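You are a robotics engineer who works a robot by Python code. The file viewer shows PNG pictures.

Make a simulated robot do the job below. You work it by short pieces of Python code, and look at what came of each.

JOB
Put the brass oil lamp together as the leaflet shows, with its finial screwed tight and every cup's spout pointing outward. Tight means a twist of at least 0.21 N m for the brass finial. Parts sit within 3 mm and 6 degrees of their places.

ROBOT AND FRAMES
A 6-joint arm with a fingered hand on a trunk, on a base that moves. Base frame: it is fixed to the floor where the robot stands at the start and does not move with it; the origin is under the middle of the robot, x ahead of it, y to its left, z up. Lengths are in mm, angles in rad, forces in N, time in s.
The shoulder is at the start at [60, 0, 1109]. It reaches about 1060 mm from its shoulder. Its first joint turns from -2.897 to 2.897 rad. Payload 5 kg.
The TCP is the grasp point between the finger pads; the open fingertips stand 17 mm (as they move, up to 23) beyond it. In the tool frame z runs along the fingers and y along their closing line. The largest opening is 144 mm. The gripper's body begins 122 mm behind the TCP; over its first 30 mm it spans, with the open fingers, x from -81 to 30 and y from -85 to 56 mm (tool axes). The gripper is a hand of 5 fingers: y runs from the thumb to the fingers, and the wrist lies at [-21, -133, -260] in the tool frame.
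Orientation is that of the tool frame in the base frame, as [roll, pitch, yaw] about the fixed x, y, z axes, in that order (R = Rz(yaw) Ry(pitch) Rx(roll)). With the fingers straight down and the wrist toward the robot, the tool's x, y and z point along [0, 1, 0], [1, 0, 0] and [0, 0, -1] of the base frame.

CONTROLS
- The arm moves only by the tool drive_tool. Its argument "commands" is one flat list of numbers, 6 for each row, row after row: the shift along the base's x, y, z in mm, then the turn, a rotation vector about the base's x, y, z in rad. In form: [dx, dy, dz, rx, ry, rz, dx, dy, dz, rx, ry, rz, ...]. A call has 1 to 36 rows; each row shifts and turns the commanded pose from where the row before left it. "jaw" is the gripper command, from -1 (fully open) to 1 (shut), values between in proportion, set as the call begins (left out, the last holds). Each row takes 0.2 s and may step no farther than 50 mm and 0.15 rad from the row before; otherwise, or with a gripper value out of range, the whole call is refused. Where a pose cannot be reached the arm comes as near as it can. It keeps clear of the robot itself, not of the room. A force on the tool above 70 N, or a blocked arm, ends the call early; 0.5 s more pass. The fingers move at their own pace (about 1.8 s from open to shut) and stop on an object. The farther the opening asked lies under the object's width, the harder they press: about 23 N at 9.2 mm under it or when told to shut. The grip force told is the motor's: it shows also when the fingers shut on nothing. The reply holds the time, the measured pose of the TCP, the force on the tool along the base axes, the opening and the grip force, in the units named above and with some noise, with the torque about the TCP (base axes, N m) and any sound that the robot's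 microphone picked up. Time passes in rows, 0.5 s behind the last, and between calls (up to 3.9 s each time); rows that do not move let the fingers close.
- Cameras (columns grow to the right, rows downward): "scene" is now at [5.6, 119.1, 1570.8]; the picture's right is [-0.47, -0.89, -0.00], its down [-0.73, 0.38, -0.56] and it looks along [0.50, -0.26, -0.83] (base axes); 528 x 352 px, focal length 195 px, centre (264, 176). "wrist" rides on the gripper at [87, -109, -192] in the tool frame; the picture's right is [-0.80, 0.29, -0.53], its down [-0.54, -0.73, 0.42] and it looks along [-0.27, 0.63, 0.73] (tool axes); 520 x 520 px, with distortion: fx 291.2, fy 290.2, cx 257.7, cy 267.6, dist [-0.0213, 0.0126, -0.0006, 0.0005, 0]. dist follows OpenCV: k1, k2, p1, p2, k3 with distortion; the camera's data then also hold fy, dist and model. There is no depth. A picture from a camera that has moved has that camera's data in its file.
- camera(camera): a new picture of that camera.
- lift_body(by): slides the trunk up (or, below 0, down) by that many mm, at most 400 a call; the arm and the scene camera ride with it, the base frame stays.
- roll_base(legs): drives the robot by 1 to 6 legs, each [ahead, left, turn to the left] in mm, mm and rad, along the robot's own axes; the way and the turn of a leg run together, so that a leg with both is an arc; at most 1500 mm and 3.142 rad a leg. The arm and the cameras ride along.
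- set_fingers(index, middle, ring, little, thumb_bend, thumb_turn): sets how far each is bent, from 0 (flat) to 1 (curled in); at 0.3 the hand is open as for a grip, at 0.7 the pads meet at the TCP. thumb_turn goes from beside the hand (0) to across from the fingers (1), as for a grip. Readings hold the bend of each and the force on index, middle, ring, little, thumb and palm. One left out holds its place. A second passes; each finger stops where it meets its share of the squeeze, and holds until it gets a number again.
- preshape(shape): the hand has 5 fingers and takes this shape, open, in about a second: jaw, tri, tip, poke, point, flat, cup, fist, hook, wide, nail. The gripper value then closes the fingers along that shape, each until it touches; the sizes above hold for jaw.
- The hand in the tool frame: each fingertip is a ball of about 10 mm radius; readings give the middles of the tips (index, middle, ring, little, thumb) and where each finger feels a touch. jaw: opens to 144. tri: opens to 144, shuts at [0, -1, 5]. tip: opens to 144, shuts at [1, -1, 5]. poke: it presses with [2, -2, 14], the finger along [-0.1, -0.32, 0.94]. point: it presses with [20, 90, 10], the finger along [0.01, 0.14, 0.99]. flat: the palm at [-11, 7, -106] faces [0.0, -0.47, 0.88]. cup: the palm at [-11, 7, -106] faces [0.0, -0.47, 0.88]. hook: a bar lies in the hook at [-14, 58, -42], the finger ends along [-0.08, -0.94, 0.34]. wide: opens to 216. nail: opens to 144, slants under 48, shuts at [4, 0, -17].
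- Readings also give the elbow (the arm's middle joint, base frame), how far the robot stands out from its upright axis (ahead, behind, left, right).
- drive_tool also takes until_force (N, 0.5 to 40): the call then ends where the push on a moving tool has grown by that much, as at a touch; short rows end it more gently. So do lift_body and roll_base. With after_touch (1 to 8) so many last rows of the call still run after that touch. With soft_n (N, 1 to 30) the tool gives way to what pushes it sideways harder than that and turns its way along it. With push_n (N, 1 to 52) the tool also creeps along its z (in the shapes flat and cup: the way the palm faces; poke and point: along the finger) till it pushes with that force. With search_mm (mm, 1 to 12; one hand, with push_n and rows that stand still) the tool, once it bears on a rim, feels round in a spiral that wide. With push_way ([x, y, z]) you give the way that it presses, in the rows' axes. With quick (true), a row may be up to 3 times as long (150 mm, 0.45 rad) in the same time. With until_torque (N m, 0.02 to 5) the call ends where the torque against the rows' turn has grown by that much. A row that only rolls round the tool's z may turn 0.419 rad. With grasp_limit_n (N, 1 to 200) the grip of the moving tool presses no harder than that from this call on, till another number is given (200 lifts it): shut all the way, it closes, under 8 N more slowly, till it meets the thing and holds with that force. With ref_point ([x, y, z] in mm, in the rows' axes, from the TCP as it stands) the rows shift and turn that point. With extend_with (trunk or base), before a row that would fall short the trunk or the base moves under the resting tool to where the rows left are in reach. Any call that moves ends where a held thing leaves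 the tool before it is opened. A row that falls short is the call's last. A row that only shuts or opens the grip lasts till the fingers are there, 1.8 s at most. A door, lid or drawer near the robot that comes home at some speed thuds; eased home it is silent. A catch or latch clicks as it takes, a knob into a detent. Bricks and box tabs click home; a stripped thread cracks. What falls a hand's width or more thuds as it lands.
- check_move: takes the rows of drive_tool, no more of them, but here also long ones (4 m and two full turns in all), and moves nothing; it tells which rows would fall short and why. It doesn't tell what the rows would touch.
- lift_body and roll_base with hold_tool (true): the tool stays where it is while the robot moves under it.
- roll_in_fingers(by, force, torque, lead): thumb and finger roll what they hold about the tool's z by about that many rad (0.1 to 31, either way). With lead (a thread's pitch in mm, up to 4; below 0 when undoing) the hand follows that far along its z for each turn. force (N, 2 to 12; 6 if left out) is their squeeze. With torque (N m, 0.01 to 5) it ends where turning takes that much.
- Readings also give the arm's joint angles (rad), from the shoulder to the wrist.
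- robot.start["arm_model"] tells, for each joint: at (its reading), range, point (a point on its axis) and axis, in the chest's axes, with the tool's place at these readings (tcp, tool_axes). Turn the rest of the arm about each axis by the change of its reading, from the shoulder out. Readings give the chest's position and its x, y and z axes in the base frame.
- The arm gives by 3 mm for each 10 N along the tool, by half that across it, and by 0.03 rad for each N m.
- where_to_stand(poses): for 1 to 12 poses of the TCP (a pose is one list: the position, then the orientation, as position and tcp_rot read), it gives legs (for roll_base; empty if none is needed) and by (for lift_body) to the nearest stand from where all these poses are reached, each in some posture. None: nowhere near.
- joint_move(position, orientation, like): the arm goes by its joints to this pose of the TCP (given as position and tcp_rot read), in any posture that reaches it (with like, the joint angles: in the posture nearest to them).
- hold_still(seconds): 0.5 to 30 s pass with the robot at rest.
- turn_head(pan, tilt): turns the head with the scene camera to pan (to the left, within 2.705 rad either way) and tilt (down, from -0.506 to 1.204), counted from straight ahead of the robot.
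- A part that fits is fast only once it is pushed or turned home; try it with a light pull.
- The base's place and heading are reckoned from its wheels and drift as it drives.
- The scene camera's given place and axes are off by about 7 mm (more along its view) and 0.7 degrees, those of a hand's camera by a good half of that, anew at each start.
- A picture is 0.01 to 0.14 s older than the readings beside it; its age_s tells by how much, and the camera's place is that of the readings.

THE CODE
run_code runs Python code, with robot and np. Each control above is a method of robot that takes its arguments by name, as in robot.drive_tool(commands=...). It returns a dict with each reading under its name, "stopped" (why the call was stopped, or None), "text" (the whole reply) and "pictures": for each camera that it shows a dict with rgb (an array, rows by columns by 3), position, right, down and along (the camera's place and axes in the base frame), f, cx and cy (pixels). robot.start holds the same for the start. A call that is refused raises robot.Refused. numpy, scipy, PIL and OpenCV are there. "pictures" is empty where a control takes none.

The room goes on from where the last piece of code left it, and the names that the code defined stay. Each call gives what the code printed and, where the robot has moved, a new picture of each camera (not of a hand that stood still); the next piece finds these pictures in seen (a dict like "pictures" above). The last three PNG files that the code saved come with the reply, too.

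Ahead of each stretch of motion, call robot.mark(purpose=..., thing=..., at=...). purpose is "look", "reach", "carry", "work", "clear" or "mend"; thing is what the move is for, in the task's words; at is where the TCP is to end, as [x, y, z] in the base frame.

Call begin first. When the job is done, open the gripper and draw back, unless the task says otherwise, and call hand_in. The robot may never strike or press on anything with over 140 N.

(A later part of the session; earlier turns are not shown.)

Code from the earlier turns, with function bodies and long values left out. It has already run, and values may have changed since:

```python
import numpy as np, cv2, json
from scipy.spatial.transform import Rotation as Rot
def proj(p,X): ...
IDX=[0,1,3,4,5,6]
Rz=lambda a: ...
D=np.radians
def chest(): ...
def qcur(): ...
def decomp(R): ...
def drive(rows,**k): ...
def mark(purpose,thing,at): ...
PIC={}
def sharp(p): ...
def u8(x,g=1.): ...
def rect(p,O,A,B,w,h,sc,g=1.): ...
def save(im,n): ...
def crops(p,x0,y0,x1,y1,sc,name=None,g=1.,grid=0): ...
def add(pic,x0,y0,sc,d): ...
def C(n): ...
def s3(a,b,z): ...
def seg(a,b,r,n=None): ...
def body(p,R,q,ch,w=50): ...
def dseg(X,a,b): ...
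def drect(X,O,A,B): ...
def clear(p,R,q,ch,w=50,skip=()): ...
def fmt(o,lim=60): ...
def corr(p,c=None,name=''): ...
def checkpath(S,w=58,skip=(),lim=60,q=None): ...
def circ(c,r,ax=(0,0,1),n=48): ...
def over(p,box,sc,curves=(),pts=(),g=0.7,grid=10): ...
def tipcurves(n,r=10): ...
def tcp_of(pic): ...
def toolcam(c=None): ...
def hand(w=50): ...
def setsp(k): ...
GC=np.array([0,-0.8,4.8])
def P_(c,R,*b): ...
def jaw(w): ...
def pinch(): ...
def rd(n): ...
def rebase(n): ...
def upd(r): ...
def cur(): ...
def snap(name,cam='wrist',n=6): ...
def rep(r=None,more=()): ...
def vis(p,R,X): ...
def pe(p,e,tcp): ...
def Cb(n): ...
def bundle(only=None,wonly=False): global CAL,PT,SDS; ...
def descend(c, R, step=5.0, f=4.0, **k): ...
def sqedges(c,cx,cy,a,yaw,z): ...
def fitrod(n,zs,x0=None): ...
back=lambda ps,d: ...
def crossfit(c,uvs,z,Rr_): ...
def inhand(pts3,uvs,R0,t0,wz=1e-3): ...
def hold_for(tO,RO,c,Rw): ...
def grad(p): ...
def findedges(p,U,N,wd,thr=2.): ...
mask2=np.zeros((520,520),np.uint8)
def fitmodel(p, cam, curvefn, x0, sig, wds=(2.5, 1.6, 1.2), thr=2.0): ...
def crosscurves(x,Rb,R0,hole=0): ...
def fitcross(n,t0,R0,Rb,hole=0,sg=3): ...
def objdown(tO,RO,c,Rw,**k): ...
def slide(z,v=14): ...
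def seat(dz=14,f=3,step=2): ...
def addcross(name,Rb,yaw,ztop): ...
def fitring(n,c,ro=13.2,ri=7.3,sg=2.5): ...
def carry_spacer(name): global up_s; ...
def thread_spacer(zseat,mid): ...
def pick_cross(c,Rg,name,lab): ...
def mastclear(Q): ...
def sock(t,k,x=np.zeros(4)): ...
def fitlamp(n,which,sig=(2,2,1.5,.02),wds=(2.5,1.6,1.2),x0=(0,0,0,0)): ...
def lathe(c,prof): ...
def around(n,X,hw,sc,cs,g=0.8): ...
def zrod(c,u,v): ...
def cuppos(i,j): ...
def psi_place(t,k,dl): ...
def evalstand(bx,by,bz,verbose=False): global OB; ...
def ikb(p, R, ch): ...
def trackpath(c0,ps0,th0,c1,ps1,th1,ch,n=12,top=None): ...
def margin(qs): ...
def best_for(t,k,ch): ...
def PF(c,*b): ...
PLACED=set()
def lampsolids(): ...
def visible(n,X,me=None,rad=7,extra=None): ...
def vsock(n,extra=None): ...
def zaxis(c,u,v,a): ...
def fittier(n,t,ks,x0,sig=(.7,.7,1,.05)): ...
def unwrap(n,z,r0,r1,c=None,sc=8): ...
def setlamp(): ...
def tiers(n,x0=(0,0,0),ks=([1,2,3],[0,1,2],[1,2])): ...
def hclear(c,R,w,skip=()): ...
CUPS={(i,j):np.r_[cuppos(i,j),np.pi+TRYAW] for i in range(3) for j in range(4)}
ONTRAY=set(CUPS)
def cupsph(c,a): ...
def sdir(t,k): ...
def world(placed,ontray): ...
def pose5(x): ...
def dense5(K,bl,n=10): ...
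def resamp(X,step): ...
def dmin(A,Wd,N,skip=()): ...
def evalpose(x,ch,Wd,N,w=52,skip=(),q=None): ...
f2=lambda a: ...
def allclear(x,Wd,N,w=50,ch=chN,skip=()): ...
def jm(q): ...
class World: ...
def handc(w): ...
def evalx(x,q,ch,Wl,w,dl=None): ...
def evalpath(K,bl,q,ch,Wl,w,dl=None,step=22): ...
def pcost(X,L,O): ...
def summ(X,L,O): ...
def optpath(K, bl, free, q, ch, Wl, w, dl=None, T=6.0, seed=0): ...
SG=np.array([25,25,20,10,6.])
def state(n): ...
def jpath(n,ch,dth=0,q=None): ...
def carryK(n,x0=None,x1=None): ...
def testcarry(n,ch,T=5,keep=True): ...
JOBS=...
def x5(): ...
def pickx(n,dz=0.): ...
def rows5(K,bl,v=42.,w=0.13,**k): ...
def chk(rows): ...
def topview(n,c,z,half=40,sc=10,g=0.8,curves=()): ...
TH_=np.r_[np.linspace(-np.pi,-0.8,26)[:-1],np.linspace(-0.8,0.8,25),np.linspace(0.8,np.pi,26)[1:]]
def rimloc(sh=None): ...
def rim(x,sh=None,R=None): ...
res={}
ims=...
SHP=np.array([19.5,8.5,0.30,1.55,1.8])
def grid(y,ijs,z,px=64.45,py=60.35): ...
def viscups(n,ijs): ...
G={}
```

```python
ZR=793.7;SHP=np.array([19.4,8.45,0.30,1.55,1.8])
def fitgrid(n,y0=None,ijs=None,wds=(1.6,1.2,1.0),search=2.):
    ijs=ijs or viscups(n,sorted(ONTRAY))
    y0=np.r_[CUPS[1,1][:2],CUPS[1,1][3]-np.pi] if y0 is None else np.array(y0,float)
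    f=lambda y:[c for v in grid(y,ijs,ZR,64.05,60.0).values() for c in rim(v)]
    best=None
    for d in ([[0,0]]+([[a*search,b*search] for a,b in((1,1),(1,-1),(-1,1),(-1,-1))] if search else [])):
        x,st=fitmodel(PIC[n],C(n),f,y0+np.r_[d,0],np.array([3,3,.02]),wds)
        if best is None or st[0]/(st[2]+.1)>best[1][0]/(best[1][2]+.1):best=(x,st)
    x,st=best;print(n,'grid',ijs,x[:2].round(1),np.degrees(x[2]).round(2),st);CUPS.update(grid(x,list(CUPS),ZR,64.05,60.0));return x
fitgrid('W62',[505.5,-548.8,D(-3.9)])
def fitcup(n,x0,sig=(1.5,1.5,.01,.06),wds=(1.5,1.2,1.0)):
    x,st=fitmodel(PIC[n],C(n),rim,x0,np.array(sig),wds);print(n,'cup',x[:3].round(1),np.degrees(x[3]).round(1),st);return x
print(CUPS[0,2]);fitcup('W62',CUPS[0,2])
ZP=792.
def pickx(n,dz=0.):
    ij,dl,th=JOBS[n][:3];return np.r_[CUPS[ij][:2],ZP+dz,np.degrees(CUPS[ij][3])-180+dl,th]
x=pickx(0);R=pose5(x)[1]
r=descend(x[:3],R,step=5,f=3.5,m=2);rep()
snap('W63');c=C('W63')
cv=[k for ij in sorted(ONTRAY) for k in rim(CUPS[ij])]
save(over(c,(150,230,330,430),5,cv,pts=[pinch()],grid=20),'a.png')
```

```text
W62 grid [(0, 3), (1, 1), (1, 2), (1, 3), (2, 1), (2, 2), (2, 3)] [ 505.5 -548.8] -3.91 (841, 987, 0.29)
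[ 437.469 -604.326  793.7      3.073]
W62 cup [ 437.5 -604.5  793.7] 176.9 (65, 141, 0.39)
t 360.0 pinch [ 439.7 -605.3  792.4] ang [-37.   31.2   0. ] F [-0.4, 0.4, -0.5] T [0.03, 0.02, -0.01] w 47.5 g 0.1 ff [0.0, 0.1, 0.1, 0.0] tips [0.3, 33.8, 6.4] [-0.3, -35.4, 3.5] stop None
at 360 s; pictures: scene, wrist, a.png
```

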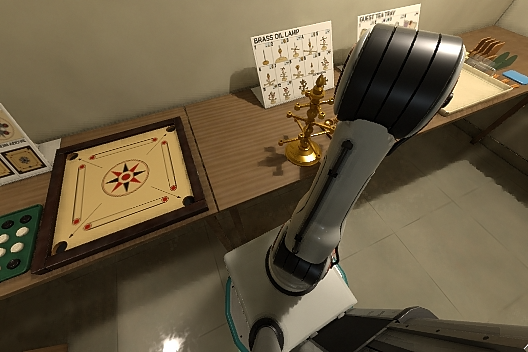

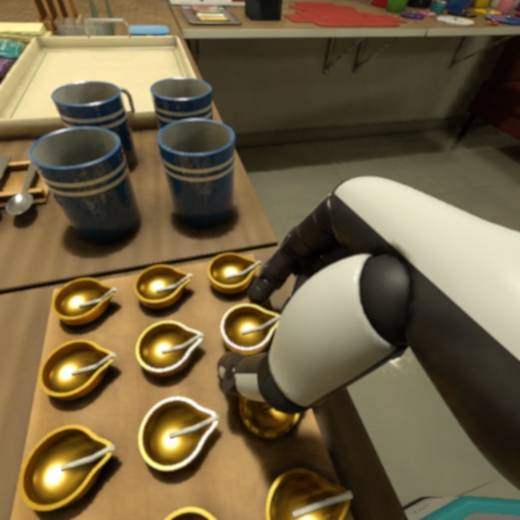

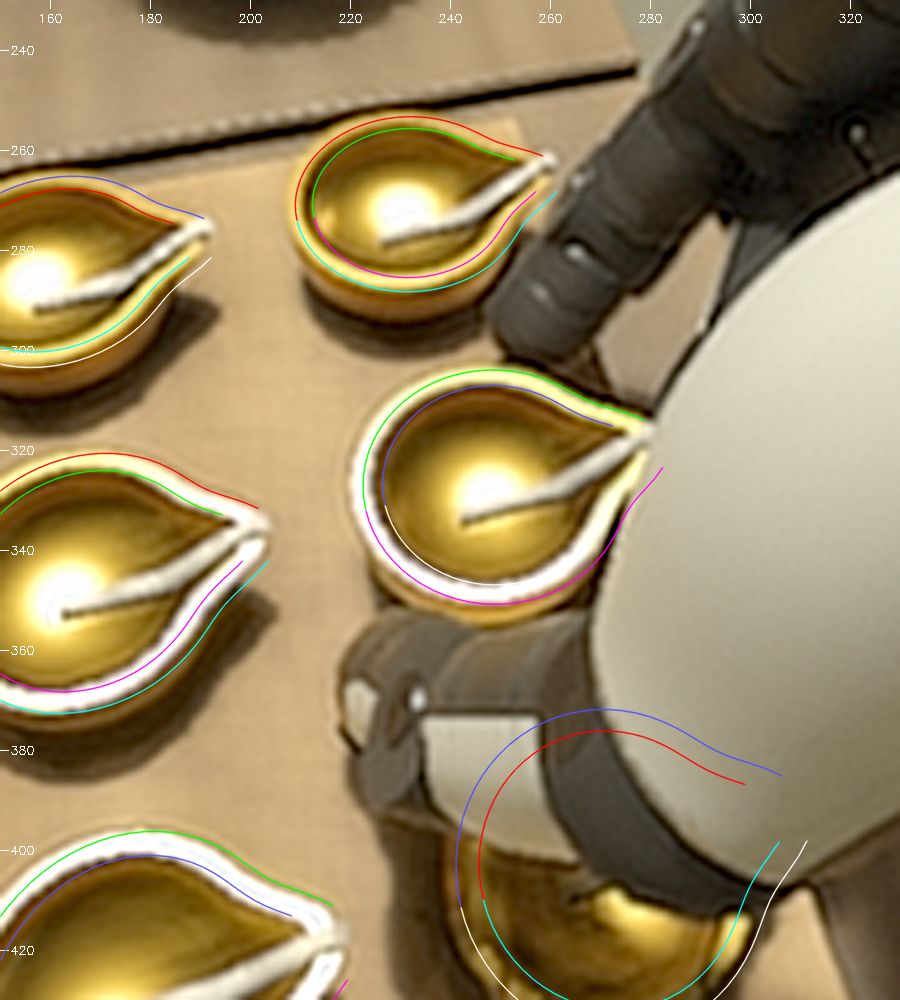

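```python
fitgrid('W63');p,R=cur();xc=fitcup('W63',CUPS[0,2]);off=Rz(-D(x5()[3]))@(xc[:3]-pinch());print('cup from pinch (along, left, up)',off.round(2))
if np.linalg.norm(off[:2])<1.6:
    r=drive(np.zeros((6,6)),jaw=1.0,grasp_limit_n=12);rep()
    snap('W64');fitgrid('W64');xc=fitcup('W64',CUPS[0,2]);print((Rz(-D(x5()[3]))@(xc[:3]-pinch())).round(2))
    save(over(C('W64'),(190,260,310,390),8,rim(xc),pts=[pinch()],grid=20),'a.png')
```

```text
W63 grid [(0, 3), (1, 1), (1, 2), (1, 3), (2, 1), (2, 2), (2, 3)] [ 507.3 -549.6] -3.92 (805, 987, 0.37)
W63 cup [ 439.  -605.1  793.7] 177.7 (90, 141, 0.37)
cup from pinch (along, left, up) [-0.64 -0.3   1.31]
t 361.9 pinch [ 439.2 -605.6  792.6] ang [-37.   31.2   0. ] F [0.8, 1.2, -0.3] T [0.02, 0.01, 0.02] w 37.9 g 11.8 ff [10.0, 0.0, 10.0, 0.1] tips [-0.1, 27.4, 5.0] [0.3, -27.5, 4.8] stop None
   mean force [-0.14, 0.0, 0.0]
   touch [[0.8, 20.2, 4.8], None, None, None, [0.1, -19.7, 2.9]]
W64 grid [(0, 3), (1, 1), (1, 2), (1, 3), (2, 1), (2, 2), (2, 3)] [ 507.1 -549.5] -3.94 (840, 987, 0.37)
W64 cup [ 437.5 -605.7  793.7] 176.1 (88, 141, 0.33)
[-1.3  -1.11  1.11]
at 362 s; pictures: scene, wrist, a.png
```

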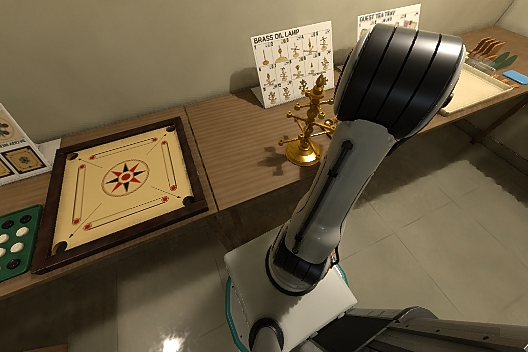

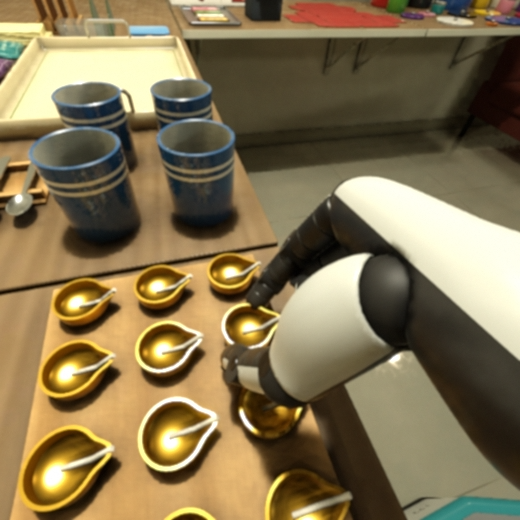

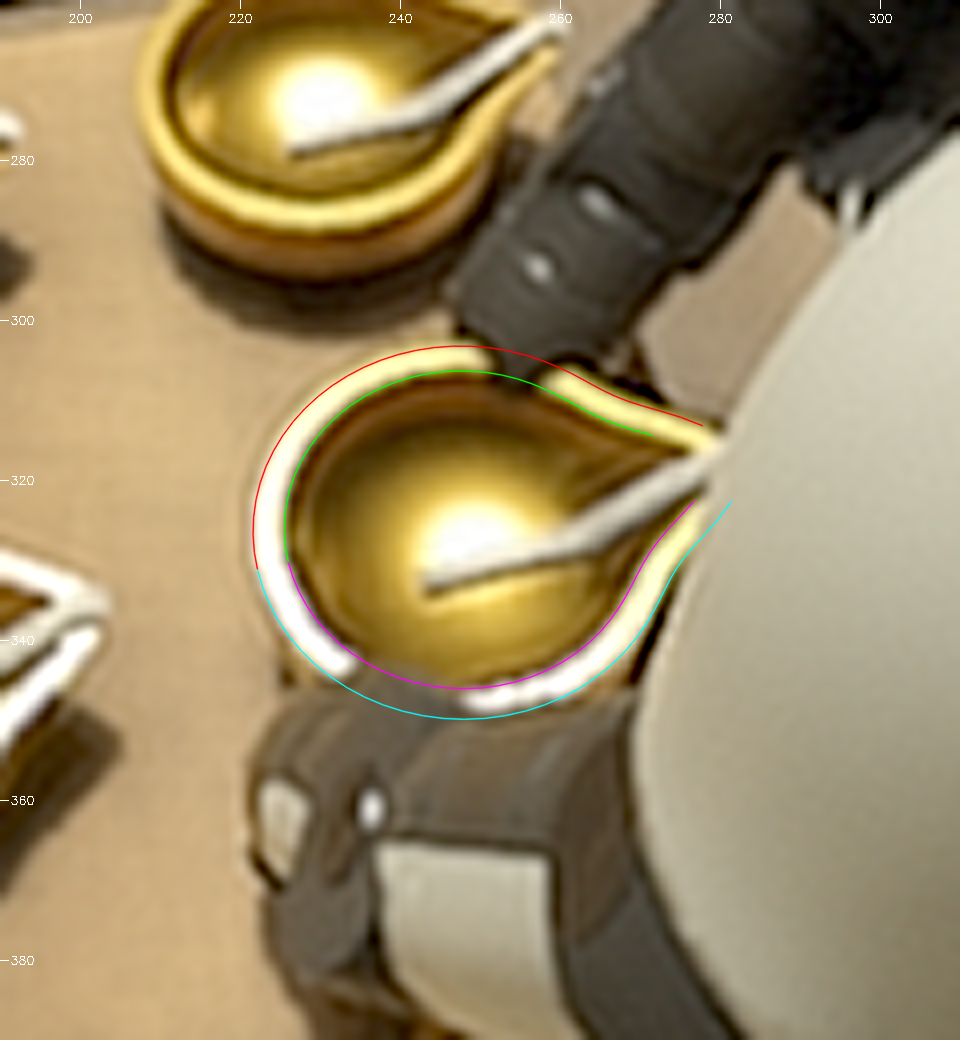

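```python
PEG=14.;CH=17.
n=0;ij,dl,th,t,k,via=JOBS[n]
mark('carry','cup 1',pose5(np.r_[sock(t,k)+[0,0,CH-1.5],psi_place(t,k,dl),th])[0])
HOLD0=(cur(),xc.copy())
r=slide(pinch()[2]+44,v=12);rep()
ONTRAY.discard(ij)
snap('W65');p,R=cur()
def inhand(n,x0,sig=(1.5,1.5,.8,.06,.05,.05),wds=(2.,1.4,1.1)):
    # x: rim centre, spout heading, tilt about base x and y
    Rc=lambda x:Rot.from_rotvec([x[4],x[5],0]).as_matrix()@Rz(x[3])
    x,st=fitmodel(PIC[n],C(n),lambda x:rim(x,R=Rc(x)),np.r_[x0[:4],0,0],np.array(sig),wds)
    print(n,'held cup',x[:3].round(1),'heading',np.degrees(x[3]).round(1),'tilt',np.degrees(x[4:]).round(1),st,'from pinch',(Rz(-D(x5()[3]))@(x[:3]-pinch())).round(1));return x,Rc(x)
(p0,R0),xc0=HOLD0
xh,Rh=inhand('W65',np.r_[p+R@R0.T@(xc0[:3]-p0),xc0[3]])
save(over(C('W65'),(190,260,330,420),6,rim(xh,R=Rh),pts=[pinch()],grid=20),'a.png')
```

```text
t 363.8 pinch [ 440.6 -605.8  837.5] ang [-37.   31.2   0. ] F [0.3, -0.7, -1.4] T [-0.02, -0.02, 0.0] w 37.6 g 12.0 ff [10.0, 0.0, 9.9, 0.1] tips [-0.1, 27.4, 5.0] [0.3, -27.5, 4.8] stop None
   touch [[0.6, 20.2, 4.8], None, None, None, [1.2, -19.7, 2.6]]
W65 held cup [ 438.9 -606.   838.5] heading 176.8 tilt [-0.2 -0.6] (88, 141, 0.31) from pinch [-1.2 -1.2  1.1]
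at 364 s; pictures: scene, wrist, a.png
```

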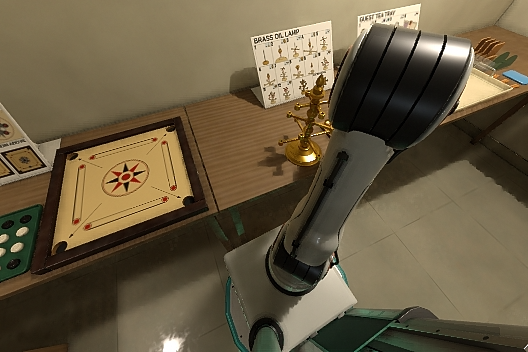

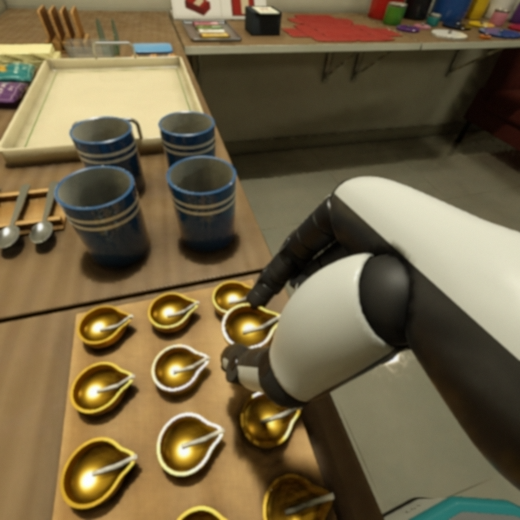

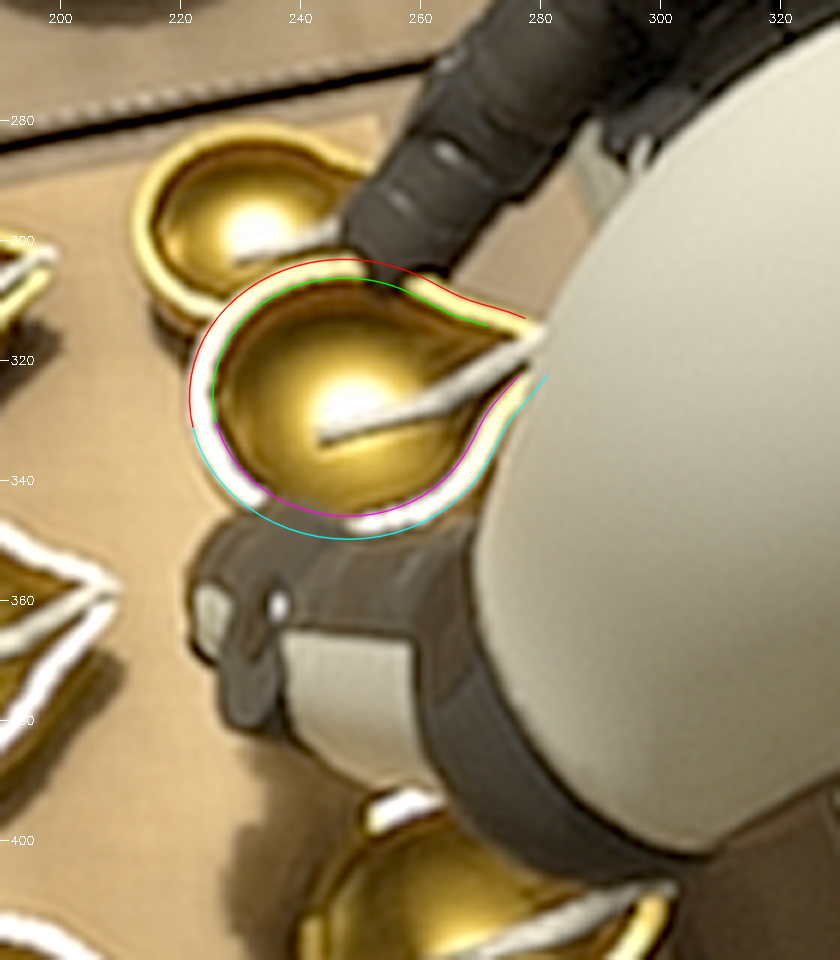

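```python
def pcost(X,L,O):
    c=L;n=len(X)
    for i,o in enumerate(O):
        de=min(i,n-1-i)*L/(n-1)
        for k,want in(('hand',min(40,14+de*.22)),('tip',min(35,4+de*.3)),('arm',min(50,25+de*.2)),('cup',min(30,4+de*.3)),('leaf',50)):
            if k in o:c+=0.6*max(0,want-o[k][0])**2
        c+=3000*max(0,0.22-o['jm'])**2+o['e']*20+0.3*max(0,30-o['mast'])**2
    Q=np.array([o['q'] for o in O]);c+=30*np.abs(np.diff(Q,axis=0)).max(1).sum()+2000*(np.maximum(0,np.abs(np.diff(Q,axis=0)).max(1)-0.22)**2).sum()
    return c
HELD={}
def sethold(xh,Rh):
    p,R=cur();HELD.update(t=R.T@(xh[:3]-p),R=R.T@Rh)
def heldnow():
    p,R=cur();Rc=R@HELD['R'];return p+R@HELD['t'],Rc
def placepose(t,k,dz):
    return hold_for(HELD['t'],HELD['R'],sock(t,k)+[0,0,CH+dz],Rz(sdir(t,k)))
def to5(p,R,near):
    a=decomp(R);a[0]=(a[0]-near+180)%360-180+near;return np.r_[p+R@GC,a[0],a[1]]
def show(K,bl,Wl,w,dl=None,q=None,ch=None):
    X,L,O=evalpath(K,bl,qcur() if q is None else q,chest() if ch is None else ch,Wl,w,dl);print(np.round(K).astype(int).tolist());print(summ(X,L,O))
    print(' '.join('%d/%d/%d%s'%(o['hand'][0],o['tip'][0],o['arm'][0],'/%d'%o['cup'][0] if 'cup' in o else '') for o in O[::2]+O[-1:]))
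sethold(xh,Rz(xh[3]))
Wl=World(PLACED,ONTRAY,(f'arm{t}{k}',));x0=x5();x1=to5(*placepose(t,k,19),psi_place(t,k,dl))
K=[x0]+[np.array(v,float) for v in [(520,-590,880,5,14),(622,-516,895,60,20),(630,-385,893,126,29)]]+[x1];bl=[0,80,80,30,0]
K,b,it=optpath(K,bl,{1:SG,2:SG,3:SG*.5},qcur(),chest(),Wl,40,dl,T=14);print(it,b);show(K,bl,Wl,40,dl)
rows,S=rows5(K,bl);print(len(rows));chk(rows)
```

```text
108 913.5859560774663
[[441, -606, 837, -37, 31], [520, -579, 904, 0, 11], [650, -570, 929, 62, 17], [631, -388, 891, 121, 27], [605, -333, 893, 135, 31]]
L 774 hand 14 sock13@36/36, tip 27 sock13@36/36, arm 46 fin@36/36, cup 6 sock00@36/36, leaf 174 leaf@34/36, jm 0.44 e 0.0 mast 107 dq 0.22 qend [ 0.81  0.76  1.03 -0.21  2.35 -2.27]
47/36/57/30 62/51/72/31 78/63/84/46 95/80/95/62 107/89/105/75 113/97/115/82 119/104/126/88 125/110/136/92 131/115/145/98 133/118/150/104 134/120/150/108 133/120/148/110 124/115/140/108 106/104/131/100 85/83/118/90 66/65/102/72 50/50/83/54 30/34/64/28 14/26/45/5 14/26/45/5
28
check: every row is in reach
fingertips at the last pose, as now bent (base frame): [[623.0, -312.0, 893.0], [641.0, -373.0, 962.0], [656.0, -393.0, 959.0], [668.0, -407.0, 956.0], [585.0, -352.0, 893.0]]
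at 364 s; pictures: scene, wrist
```

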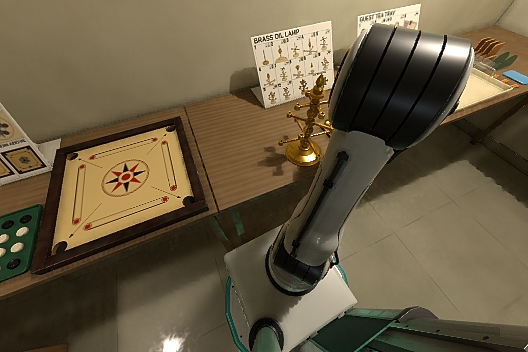

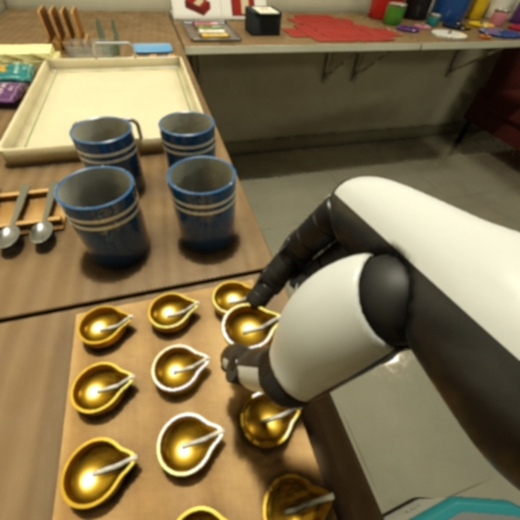

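```python
K[1][4]=14;K[2]=np.r_[635,-560,925,62,20];K[3][2]=897;K[3][4]=29;show(K,bl,Wl,40,dl);rows,S=rows5(K,bl)
r=drive(rows);rep();print(qcur()[IDX],chest())
snap('W66');vs=vsock('W66');print(vs)
ch_,Rc=heldnow();xh,Rh=inhand('W66',np.r_[ch_,sdir(t,k)])
xl,cv=fitlamp('W66',[v for v in vs if v!=(t,k)])
save(over(C('W66'),(0,100,400,500),2.5,cv+rim(xh,R=Rh)+[circ(sock(t,k,xl),9.5),circ(sock(t,k,xl),3.9)],pts=[pinch()],grid=50),'a.png')
```

```text
[[441, -606, 837, -37, 31], [520, -579, 904, 0, 14], [635, -560, 925, 62, 20], [631, -388, 897, 121, 29], [605, -333, 893, 135, 31]]
L 774 hand 14 sock13@36/36, tip 26 sock13@35/36, arm 46 fin@36/36, cup 6 sock00@36/36, leaf 174 leaf@34/36, jm 0.42 e 0.0 mast 107 dq 0.21 qend [ 0.81  0.76  1.03 -0.21  2.35 -2.27]
47/36/57/30 62/51/72/31 78/63/84/46 94/79/95/62 106/89/105/74 113/96/116/81 118/102/128/87 122/107/141/90 126/112/153/94 130/115/158/98 131/116/158/101 129/116/155/104 116/113/146/102 98/96/135/98 79/77/121/82 62/60/104/67 48/47/83/56 31/32/63/29 14/26/45/5 14/26/45/5
t 370.3 pinch [ 603.9 -332.8  893.1] ang [135.2  31.   -0.1] F [0.3, 0.2, -0.8] T [-0.01, -0.01, -0.01] w 37.1 g 12.1 ff [10.4, 0.1, 10.4, 0.0] tips [0.7, 28.0, 5.0] [-1.1, -28.1, 4.2] stop None
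   touch [[-0.7, 21.8, 5.4], None, None, None, [-1.2, -19.4, 3.1]]
[ 0.808  0.749  1.044 -0.202  2.332 -2.262] [ 94.1 -43.2 930.5]
[(0, 1), (1, 3), (2, 0)]
W66 held cup [ 605.1 -332.9  894.2] heading -7.3 tilt [4.5 6.1] (54, 141, 0.41) from pinch [-0.9 -0.8  1.1]
W66 lamp offset [ 0.55  1.23 -1.9 ] yaw 0.06 (87, 132, 0.41)
at 370 s; pictures: scene, wrist, a.png
```

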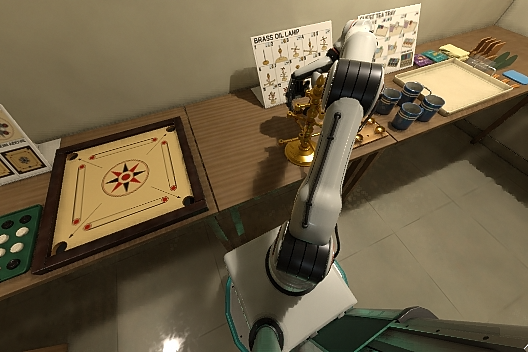

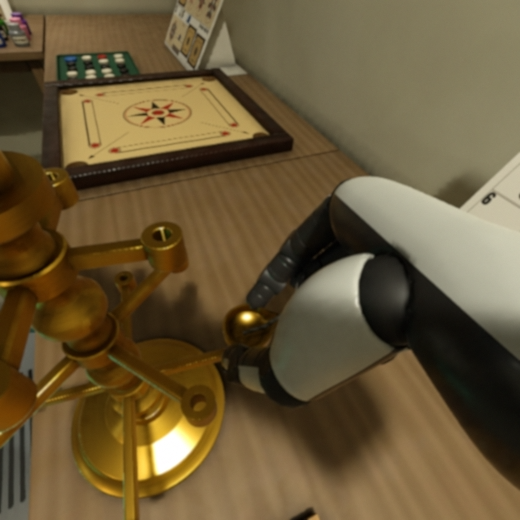

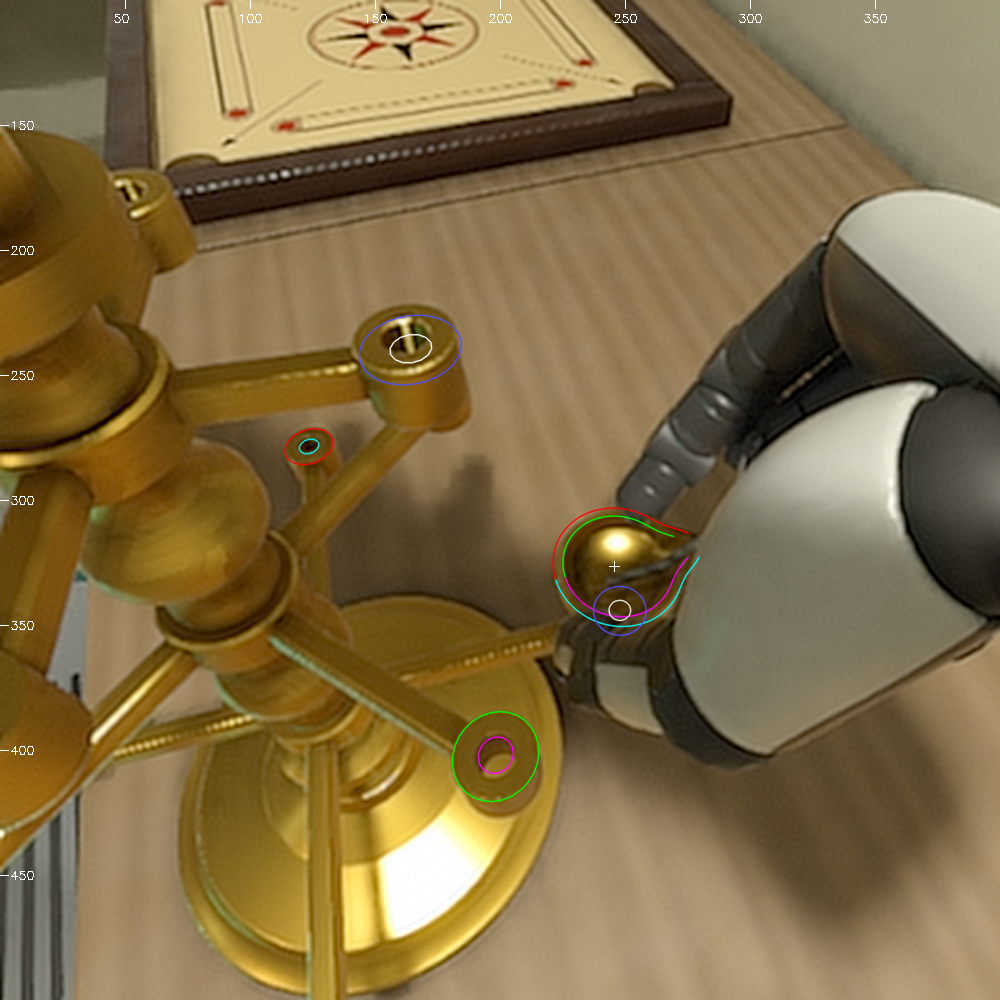

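```python
c=C('W66')
def fitsock(n,X,dz=0):
    best=None
    for d in [(a,b) for a in(-2,0,2) for b in(-2,0,2)]:
        f=lambda y:[circ([y[0],y[1],X[2]+dz],9.5,n=40),circ([y[0],y[1],X[2]+dz],y[2],n=20)]
        x,st=fitmodel(PIC[n],C(n),f,[X[0]+d[0],X[1]+d[1],4.2],np.array([3,3,.5]),(2.5,1.6,1.2),1.)
        sc=st[0]/(st[2]+.15)
        if best is None or sc>best[0]:best=(sc,x,st)
    return best[1],best[2]
ims=[]
for v in((2,0),(1,3),(0,1),(2,1)):
    X=sock(*v);x,st=fitsock('W66',X);d=X-c['position'];print(v,(x[:2]-X[:2]).round(2),x[2].round(2),st,'dxy/dz',(d[:2]/d[2]).round(2))
    ims.append(topview('W66',X,X[2],20,10,0.6,[circ([x[0],x[1],X[2]],9.5),circ([x[0],x[1],X[2]],x[2])]))
save(np.hstack(ims),'a.png')
crops(c,140,280,300,400,8,'b.png',0.55,20)
```

```text
(2, 0) [0.08 2.12] 4.11 (59, 62, 0.46) dxy/dz [-0.12 -1.07]
(1, 3) [0.58 0.37] 4.41 (52, 62, 0.24) dxy/dz [-0.  -0.3]
(0, 1) [ 0.47 -0.49] 3.42 (50, 62, 0.31) dxy/dz [ 0.1  -0.91]
(2, 1) [0.09 2.55] 3.64 (41, 62, 0.28) dxy/dz [ 0.32 -1.79]
at 370 s; pictures: a.png, b.png
```

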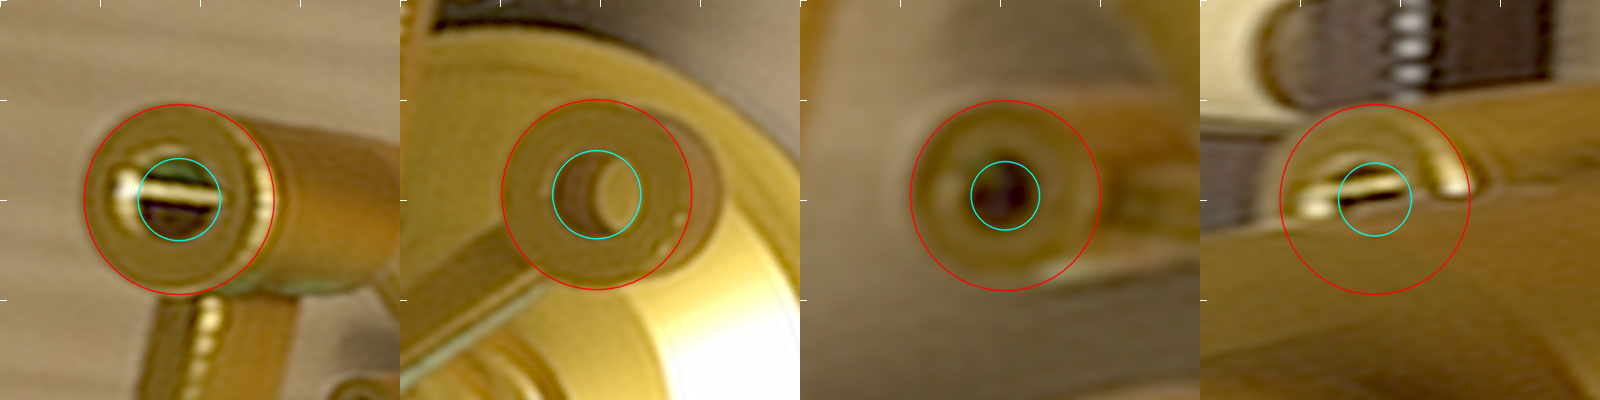

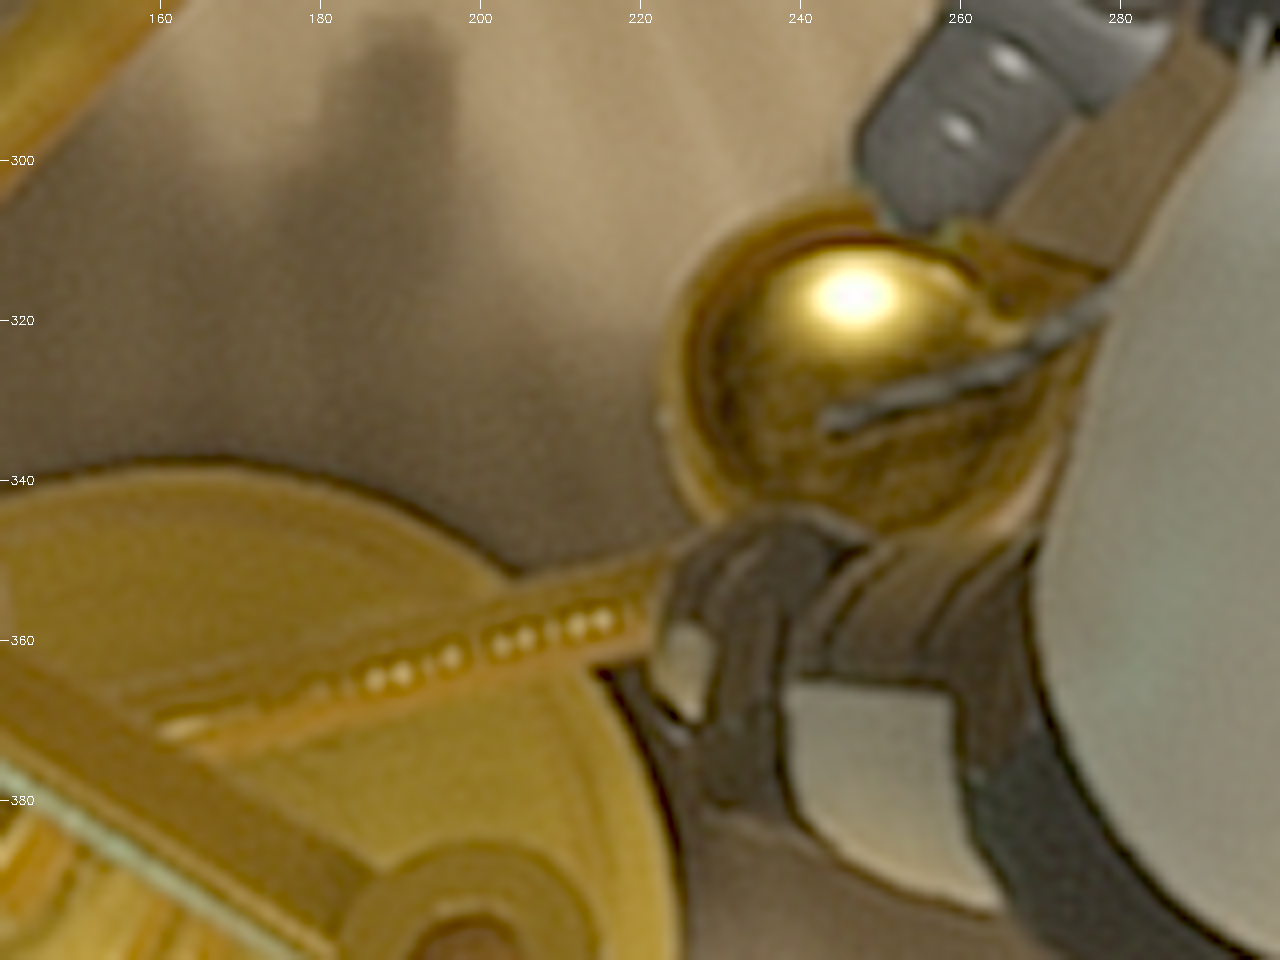

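```python
def lower(t,k,off,dz=-2.,f=3.,step=2.5,m=1):
    pt,Rg=hold_for(HELD['t'],HELD['R'],sock(t,k)+np.r_[off[:2],0]+[0,0,CH+dz],Rz(sdir(t,k)))
    r=descend(pt+Rg@GC,Rg,step=step,f=f,m=m);rep();c_,Rc=heldnow();print('rim over socket',(c_-sock(t,k)).round(1));return r
print((heldnow()[0]-sock(t,k)).round(2))
r=lower(t,k,np.array([0.5,0.2]))
snap('W67');c=C('W67')
save(over(c,(140,270,310,410),7,rim(np.r_[heldnow()[0],0],R=heldnow()[1]),pts=[pinch()],g=0.55,grid=20),'a.png')
```

```text
[-1.06  0.48 35.64]
t 372.9 pinch [ 604.8 -332.5  874.5] ang [135.2  31.   -0.1] F [1.0, -0.4, 0.9] T [0.02, -0.04, -0.01] w 37.9 g 12.0 ff [11.3, 0.1, 10.4, 0.0] tips [0.7, 28.0, 5.0] [0.4, -27.8, 2.8] stop stopped in row 9: the force on the tool changed by as much as was asked; the commanded pose now lies on the row's line, as far along as the tool got
   touch [[0.8, 20.9, 5.9], None, None, None, [-0.1, -19.1, 3.2]]
   stopped in row 9 the force on the tool changed by as much as was asked; the commanded pose now lies on the row's line, as far along as the tool got
rim over socket [-0.2  0.8 17. ]
at 373 s; pictures: scene, wrist, a.png
```

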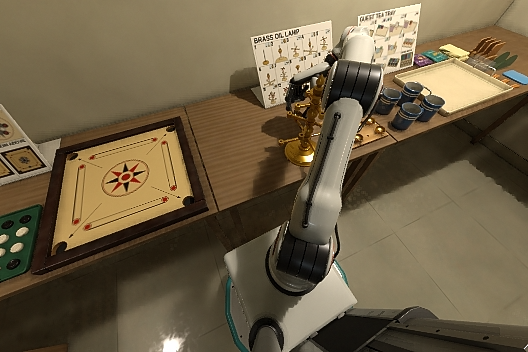

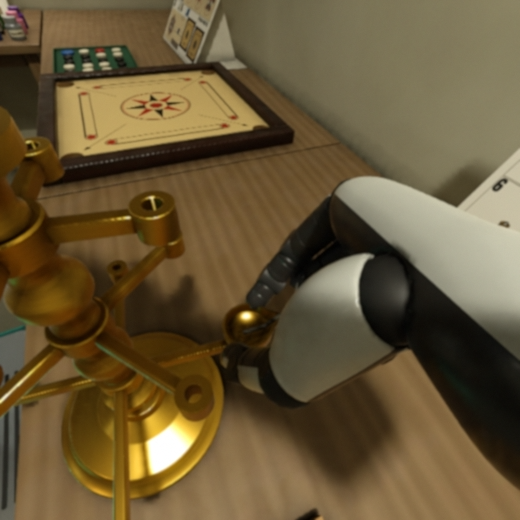

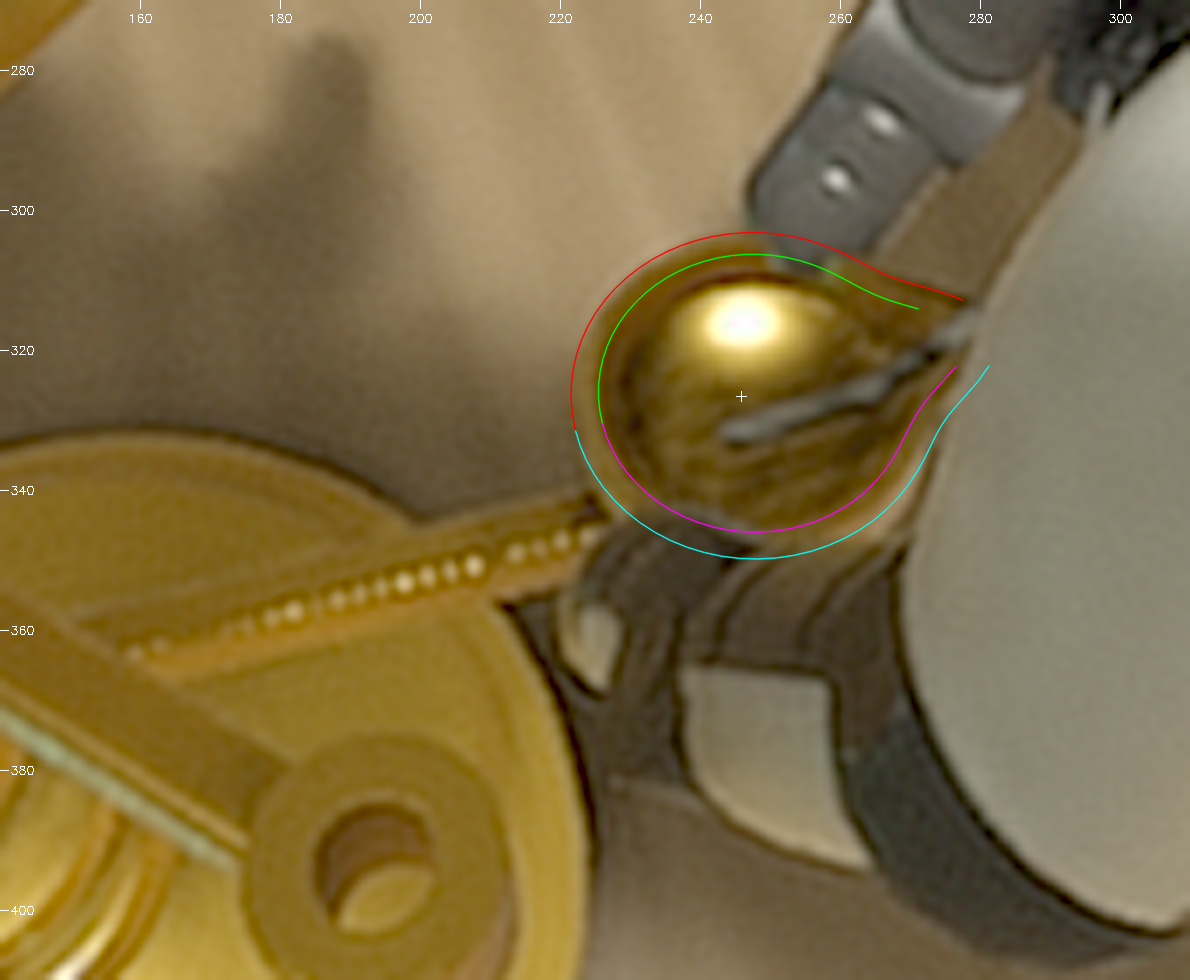

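```python
PLACED.add((t,k));setlamp()
CUPS.update(grid(np.r_[506.8,-549.6,D(-3.92)],list(CUPS),ZR,64.05,60.0))
n=1;ij,dl,th,t,k,via=JOBS[n];Wl=World(PLACED,ONTRAY,(f'tray{ij[0]}{ij[1]}',))
q,e=ikb(*pose5(pickx(n)),chest())
for th_,dl_ in((31,34),(32,36),(33,36)):
  for d in([0,0,0],[0,0,10],[0,0,20],[0,0,30],[0,0,42],[-3,-6,24],[-5,-12,32],[-8,-20,42]):
    x=np.r_[CUPS[ij][:2],ZP,-3.9+dl_,th_]+np.r_[d,0,0];o=evalx(x,q,chest(),World(PLACED,set()),47);o2=evalx(x,q,chest(),Wl,47);print(th_,dl_,d,f2(o['hand']),f2(o['arm']),'|',f2(o2['hand']),f2(o2['tip']))
```

```text
31 34 [0, 0, 0] 17 sock03 88 sock12 | 8 tray11 4 tray11
31 34 [0, 0, 10] 17 sock03 91 sock12 | 17 tray11 8 tray11
31 34 [0, 0, 20] 19 sock03 94 sock12 | 19 sock03 15 tray11
31 34 [0, 0, 30] 19 sock03 98 sock12 | 19 sock03 23 tray11
31 34 [0, 0, 42] 20 sock03 104 sock12 | 20 sock03 25 sock03
31 34 [-3, -6, 24] 26 sock03 102 sock12 | 26 sock03 14 tray11
31 34 [-5, -12, 32] 32 sock03 111 sock12 | 32 sock03 20 tray11
31 34 [-8, -20, 42] 41 sock03 123 sock12 | 41 sock03 29 tray11
32 36 [0, 0, 0] 20 sock03 95 sock12 | 8 tray11 5 tray11
32 36 [0, 0, 10] 20 sock03 98 sock12 | 17 tray11 9 tray11
32 36 [0, 0, 20] 22 sock03 101 sock12 | 22 sock03 16 tray11
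32 36 [0, 0, 30] 21 sock03 104 sock12 | 21 sock03 23 tray11
32 36 [0, 0, 42] 22 sock03 109 sock12 | 22 sock03 26 sock03
32 36 [-3, -6, 24] 28 sock03 108 sock12 | 28 sock03 15 tray11
32 36 [-5, -12, 32] 34 sock03 117 sock12 | 34 sock03 20 tray11
32 36 [-8, -20, 42] 43 sock03 128 sock12 | 43 sock03 29 tray11
33 36 [0, 0, 0] 21 sock03 97 sock12 | 7 tray11 5 tray11
33 36 [0, 0, 10] 21 sock03 99 sock12 | 16 tray11 9 tray11
33 36 [0, 0, 20] 22 sock03 102 sock12 | 22 sock03 16 tray11
33 36 [0, 0, 30] 22 sock03 106 sock12 | 22 sock03 23 tray11
33 36 [0, 0, 42] 22 sock03 111 sock12 | 22 sock03 26 sock03
33 36 [-3, -6, 24] 28 sock03 110 sock12 | 28 sock03 15 tray11
33 36 [-5, -12, 32] 34 sock03 118 sock12 | 34 sock03 20 tray11
33 36 [-8, -20, 42] 43 sock03 130 sock12 | 43 sock03 29 tray11
at 373 s; pictures: none, as the robot has not moved
```

```python
def letgo(t,k,back_=36,up=24,w=48):
    x0=x5();x0[3]=(x0[3]-psi_place(t,k,0)+180)%360-180+psi_place(t,k,0)
    x1=x0+np.r_[Rz(D(x0[3]))@[-back_,0,up],0,0];K=[x0,x0+np.r_[Rz(D(x0[3]))@[-back_*.15,0,up*.45],0,0],x1];bl=[0,10,0]
    Wl=World(PLACED-{(t,k)},ONTRAY,(f'sock{t}{k}',f'arm{t}{k}'));show(K,bl,Wl,w+2)
    rows,S=rows5(K,bl,v=16,acc=.35,dec=.3)
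    mark('clear','cup',pose5(x1)[0]);r=drive(np.vstack([np.zeros((3,6)),rows]),jaw=jaw(w));rep();return r
r=letgo(0,0)
snap('W68');xs=fitcup('W68',np.r_[sock(0,0)+[0.5,0.3,CH],sdir(0,0)]);print(np.degrees(sdir(0,0)),(xs[:3]-sock(0,0)).round(1))
save(over(C('W68'),(130,230,310,390),6,rim(xs),g=0.6,grid=20),'a.png')
```

```text
[[605, -333, 874, 135, 31], [609, -336, 885, 135, 31], [630, -358, 898, 135, 31]]
L 45 hand 9 sock13@0/3, tip 29 sock13@1/3, arm 33 fin@3/3, leaf 158 leaf@3/3, jm 0.35 e 0.0 mast 107 dq 0.12 qend [ 0.81  0.91  0.77 -0.31  2.51 -2.32]
8/35/39 27/32/40 39/39/32
t 375.8 pinch [ 631.1 -357.8  896.1] ang [135.1  31.1   0. ] F [-1.3, -0.4, 0.4] T [0.01, 0.01, -0.01] w 49.8 g 0.0 ff [0.0, 0.0, 0.0, 0.0] tips [-0.2, 35.1, 5.7] [-0.8, -35.2, 4.0] stop None
W68 cup [ 607.5 -332.4  875.5] -10.7 (69, 141, 0.39)
-11.110000000000001 [ 0.9  1.  17. ]
at 376 s; pictures: scene, wrist, a.png
```

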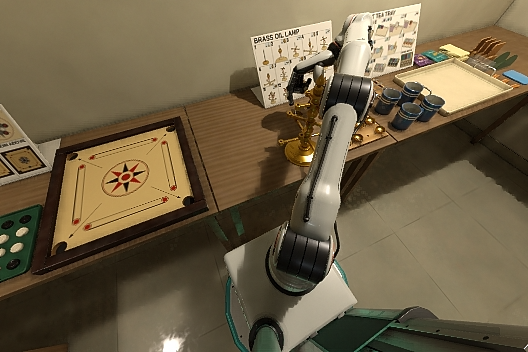

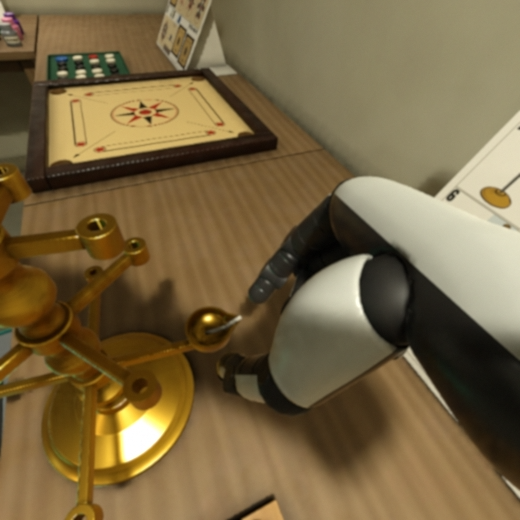

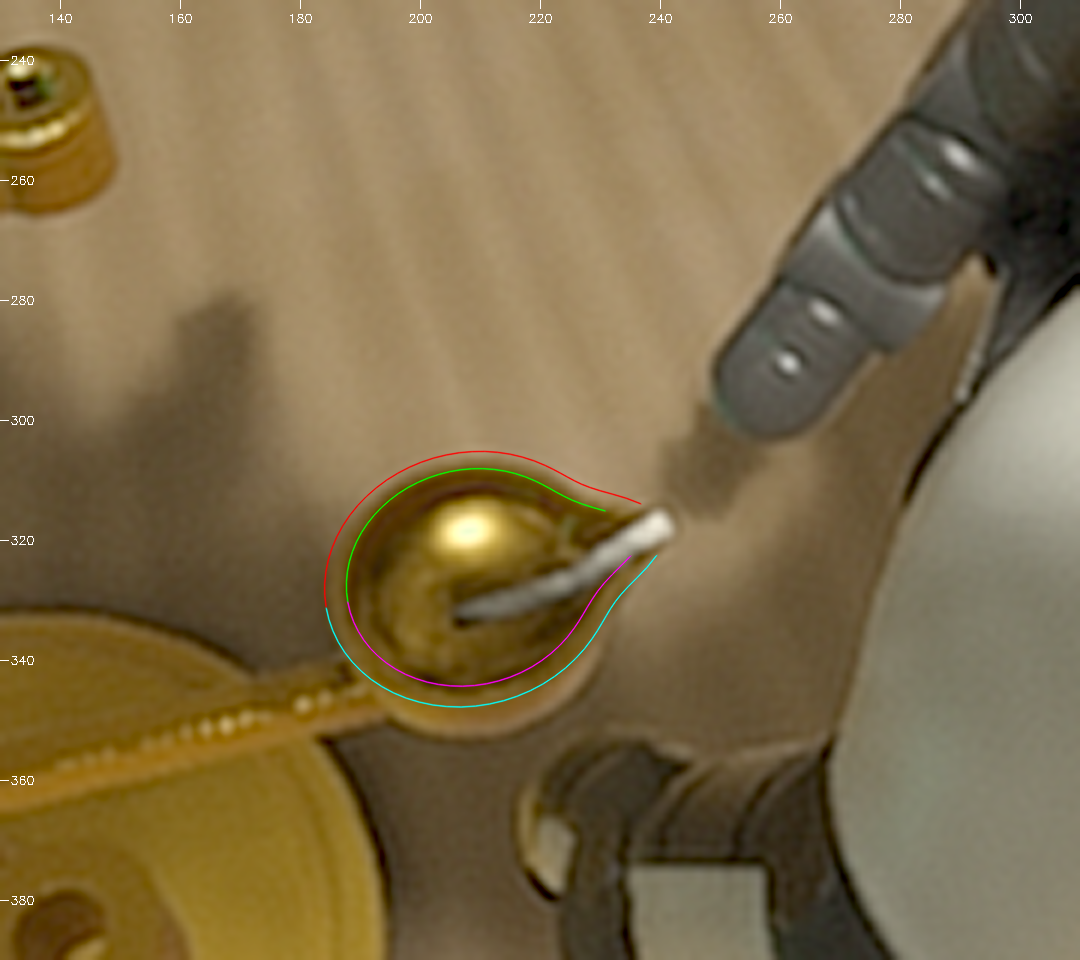

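```python
def planreach(n,via,T=10,dz=34,w=48):
    Wl=World(PLACED,ONTRAY);x0=x5();x0[3]=(x0[3]-via[0][3]+180)%360-180+via[0][3]
    K=[x0]+[np.array(v,float) for v in via]+[pickx(n,dz)];bl=[0]+[80]*(len(via)-1)+[50,0]
    K,b,it=optpath(K,bl,{i+1:SG*(1 if i<len(via)-1 else .6) for i in range(len(via))},qcur(),chest(),Wl,w,None,T=T);print(it,round(b));show(K,bl,Wl,w)
    X,L,O=evalpath(K,bl,qcur(),chest(),Wl,w,None,step=10)
    ok=min(o['hand'][0] for o in O)>10 and min(o['tip'][0] for o in O)>6 and min(o['arm'][0] for o in O)>18 and min(o['jm'] for o in O)>0.08 and max(o['e'] for o in O)<1 and min(o['mast'] for o in O)>15
    rows,S=rows5(K,bl);print(len(rows),'ok',ok);return rows,ok
NP=[68]
def shot():
    NP[0]+=1;nm='W%d'%NP[0];snap(nm);return nm
def seetray(nm,search=2.):
    fitgrid(nm,search=search);ij=JOBS[n][0];c=C(nm);u=proj(c,CUPS[ij][:3])[0].astype(int)
    save(over(c,(max(0,u[0]-130),max(0,u[1]-100),min(520,u[0]+90),min(520,u[1]+100)),4,[k_ for v in sorted(ONTRAY) for k_ in rim(CUPS[v])],pts=[pinch()],grid=50),'a.png')
n=1;ij,dl,th,t,k,via=JOBS[n]
rows,ok=planreach(n,[(615,-470,900,95,27),(525,-525,865,42,29)])
if ok:
    mark('reach','cup 2',pose5(pickx(n))[0]);r=drive(rows);rep();seetray(shot())
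```

```text
154 529
[[631, -358, 896, 135, 31], [621, -461, 905, 109, 24], [577, -478, 862, 49, 35], [511, -490, 826, 30, 31]]
L 473 hand 19 sock03@22/22, tip 15 cup00@0/22, arm 32 fin@0/22, leaf 156 leaf@0/22, jm 0.35 e 0.0 mast 107 dq 0.09 qend [ 1.21  0.17  2.09  1.04  0.66 -1.11]
35/15/31 46/33/63 59/55/90 69/65/114 74/71/130 73/72/143 71/70/151 67/69/138 59/62/125 43/48/114 25/33/109 18/24/100 18/24/100
18 ok True
t 380.4 pinch [ 510.2 -490.2  829.3] ang [30.4 31.1  0.4] F [-0.3, 0.7, 0.0] T [-0.01, 0.01, 0.01] w 49.8 g 0.1 ff [0.0, 0.0, 0.1, 0.0] tips [-0.2, 35.1, 5.7] [-0.8, -35.2, 4.0] stop None
W69 grid [(2, 0)] [ 505.1 -550.3] -4.06 (98, 141, 0.17)
at 380 s; pictures: scene, wrist, a.png
```

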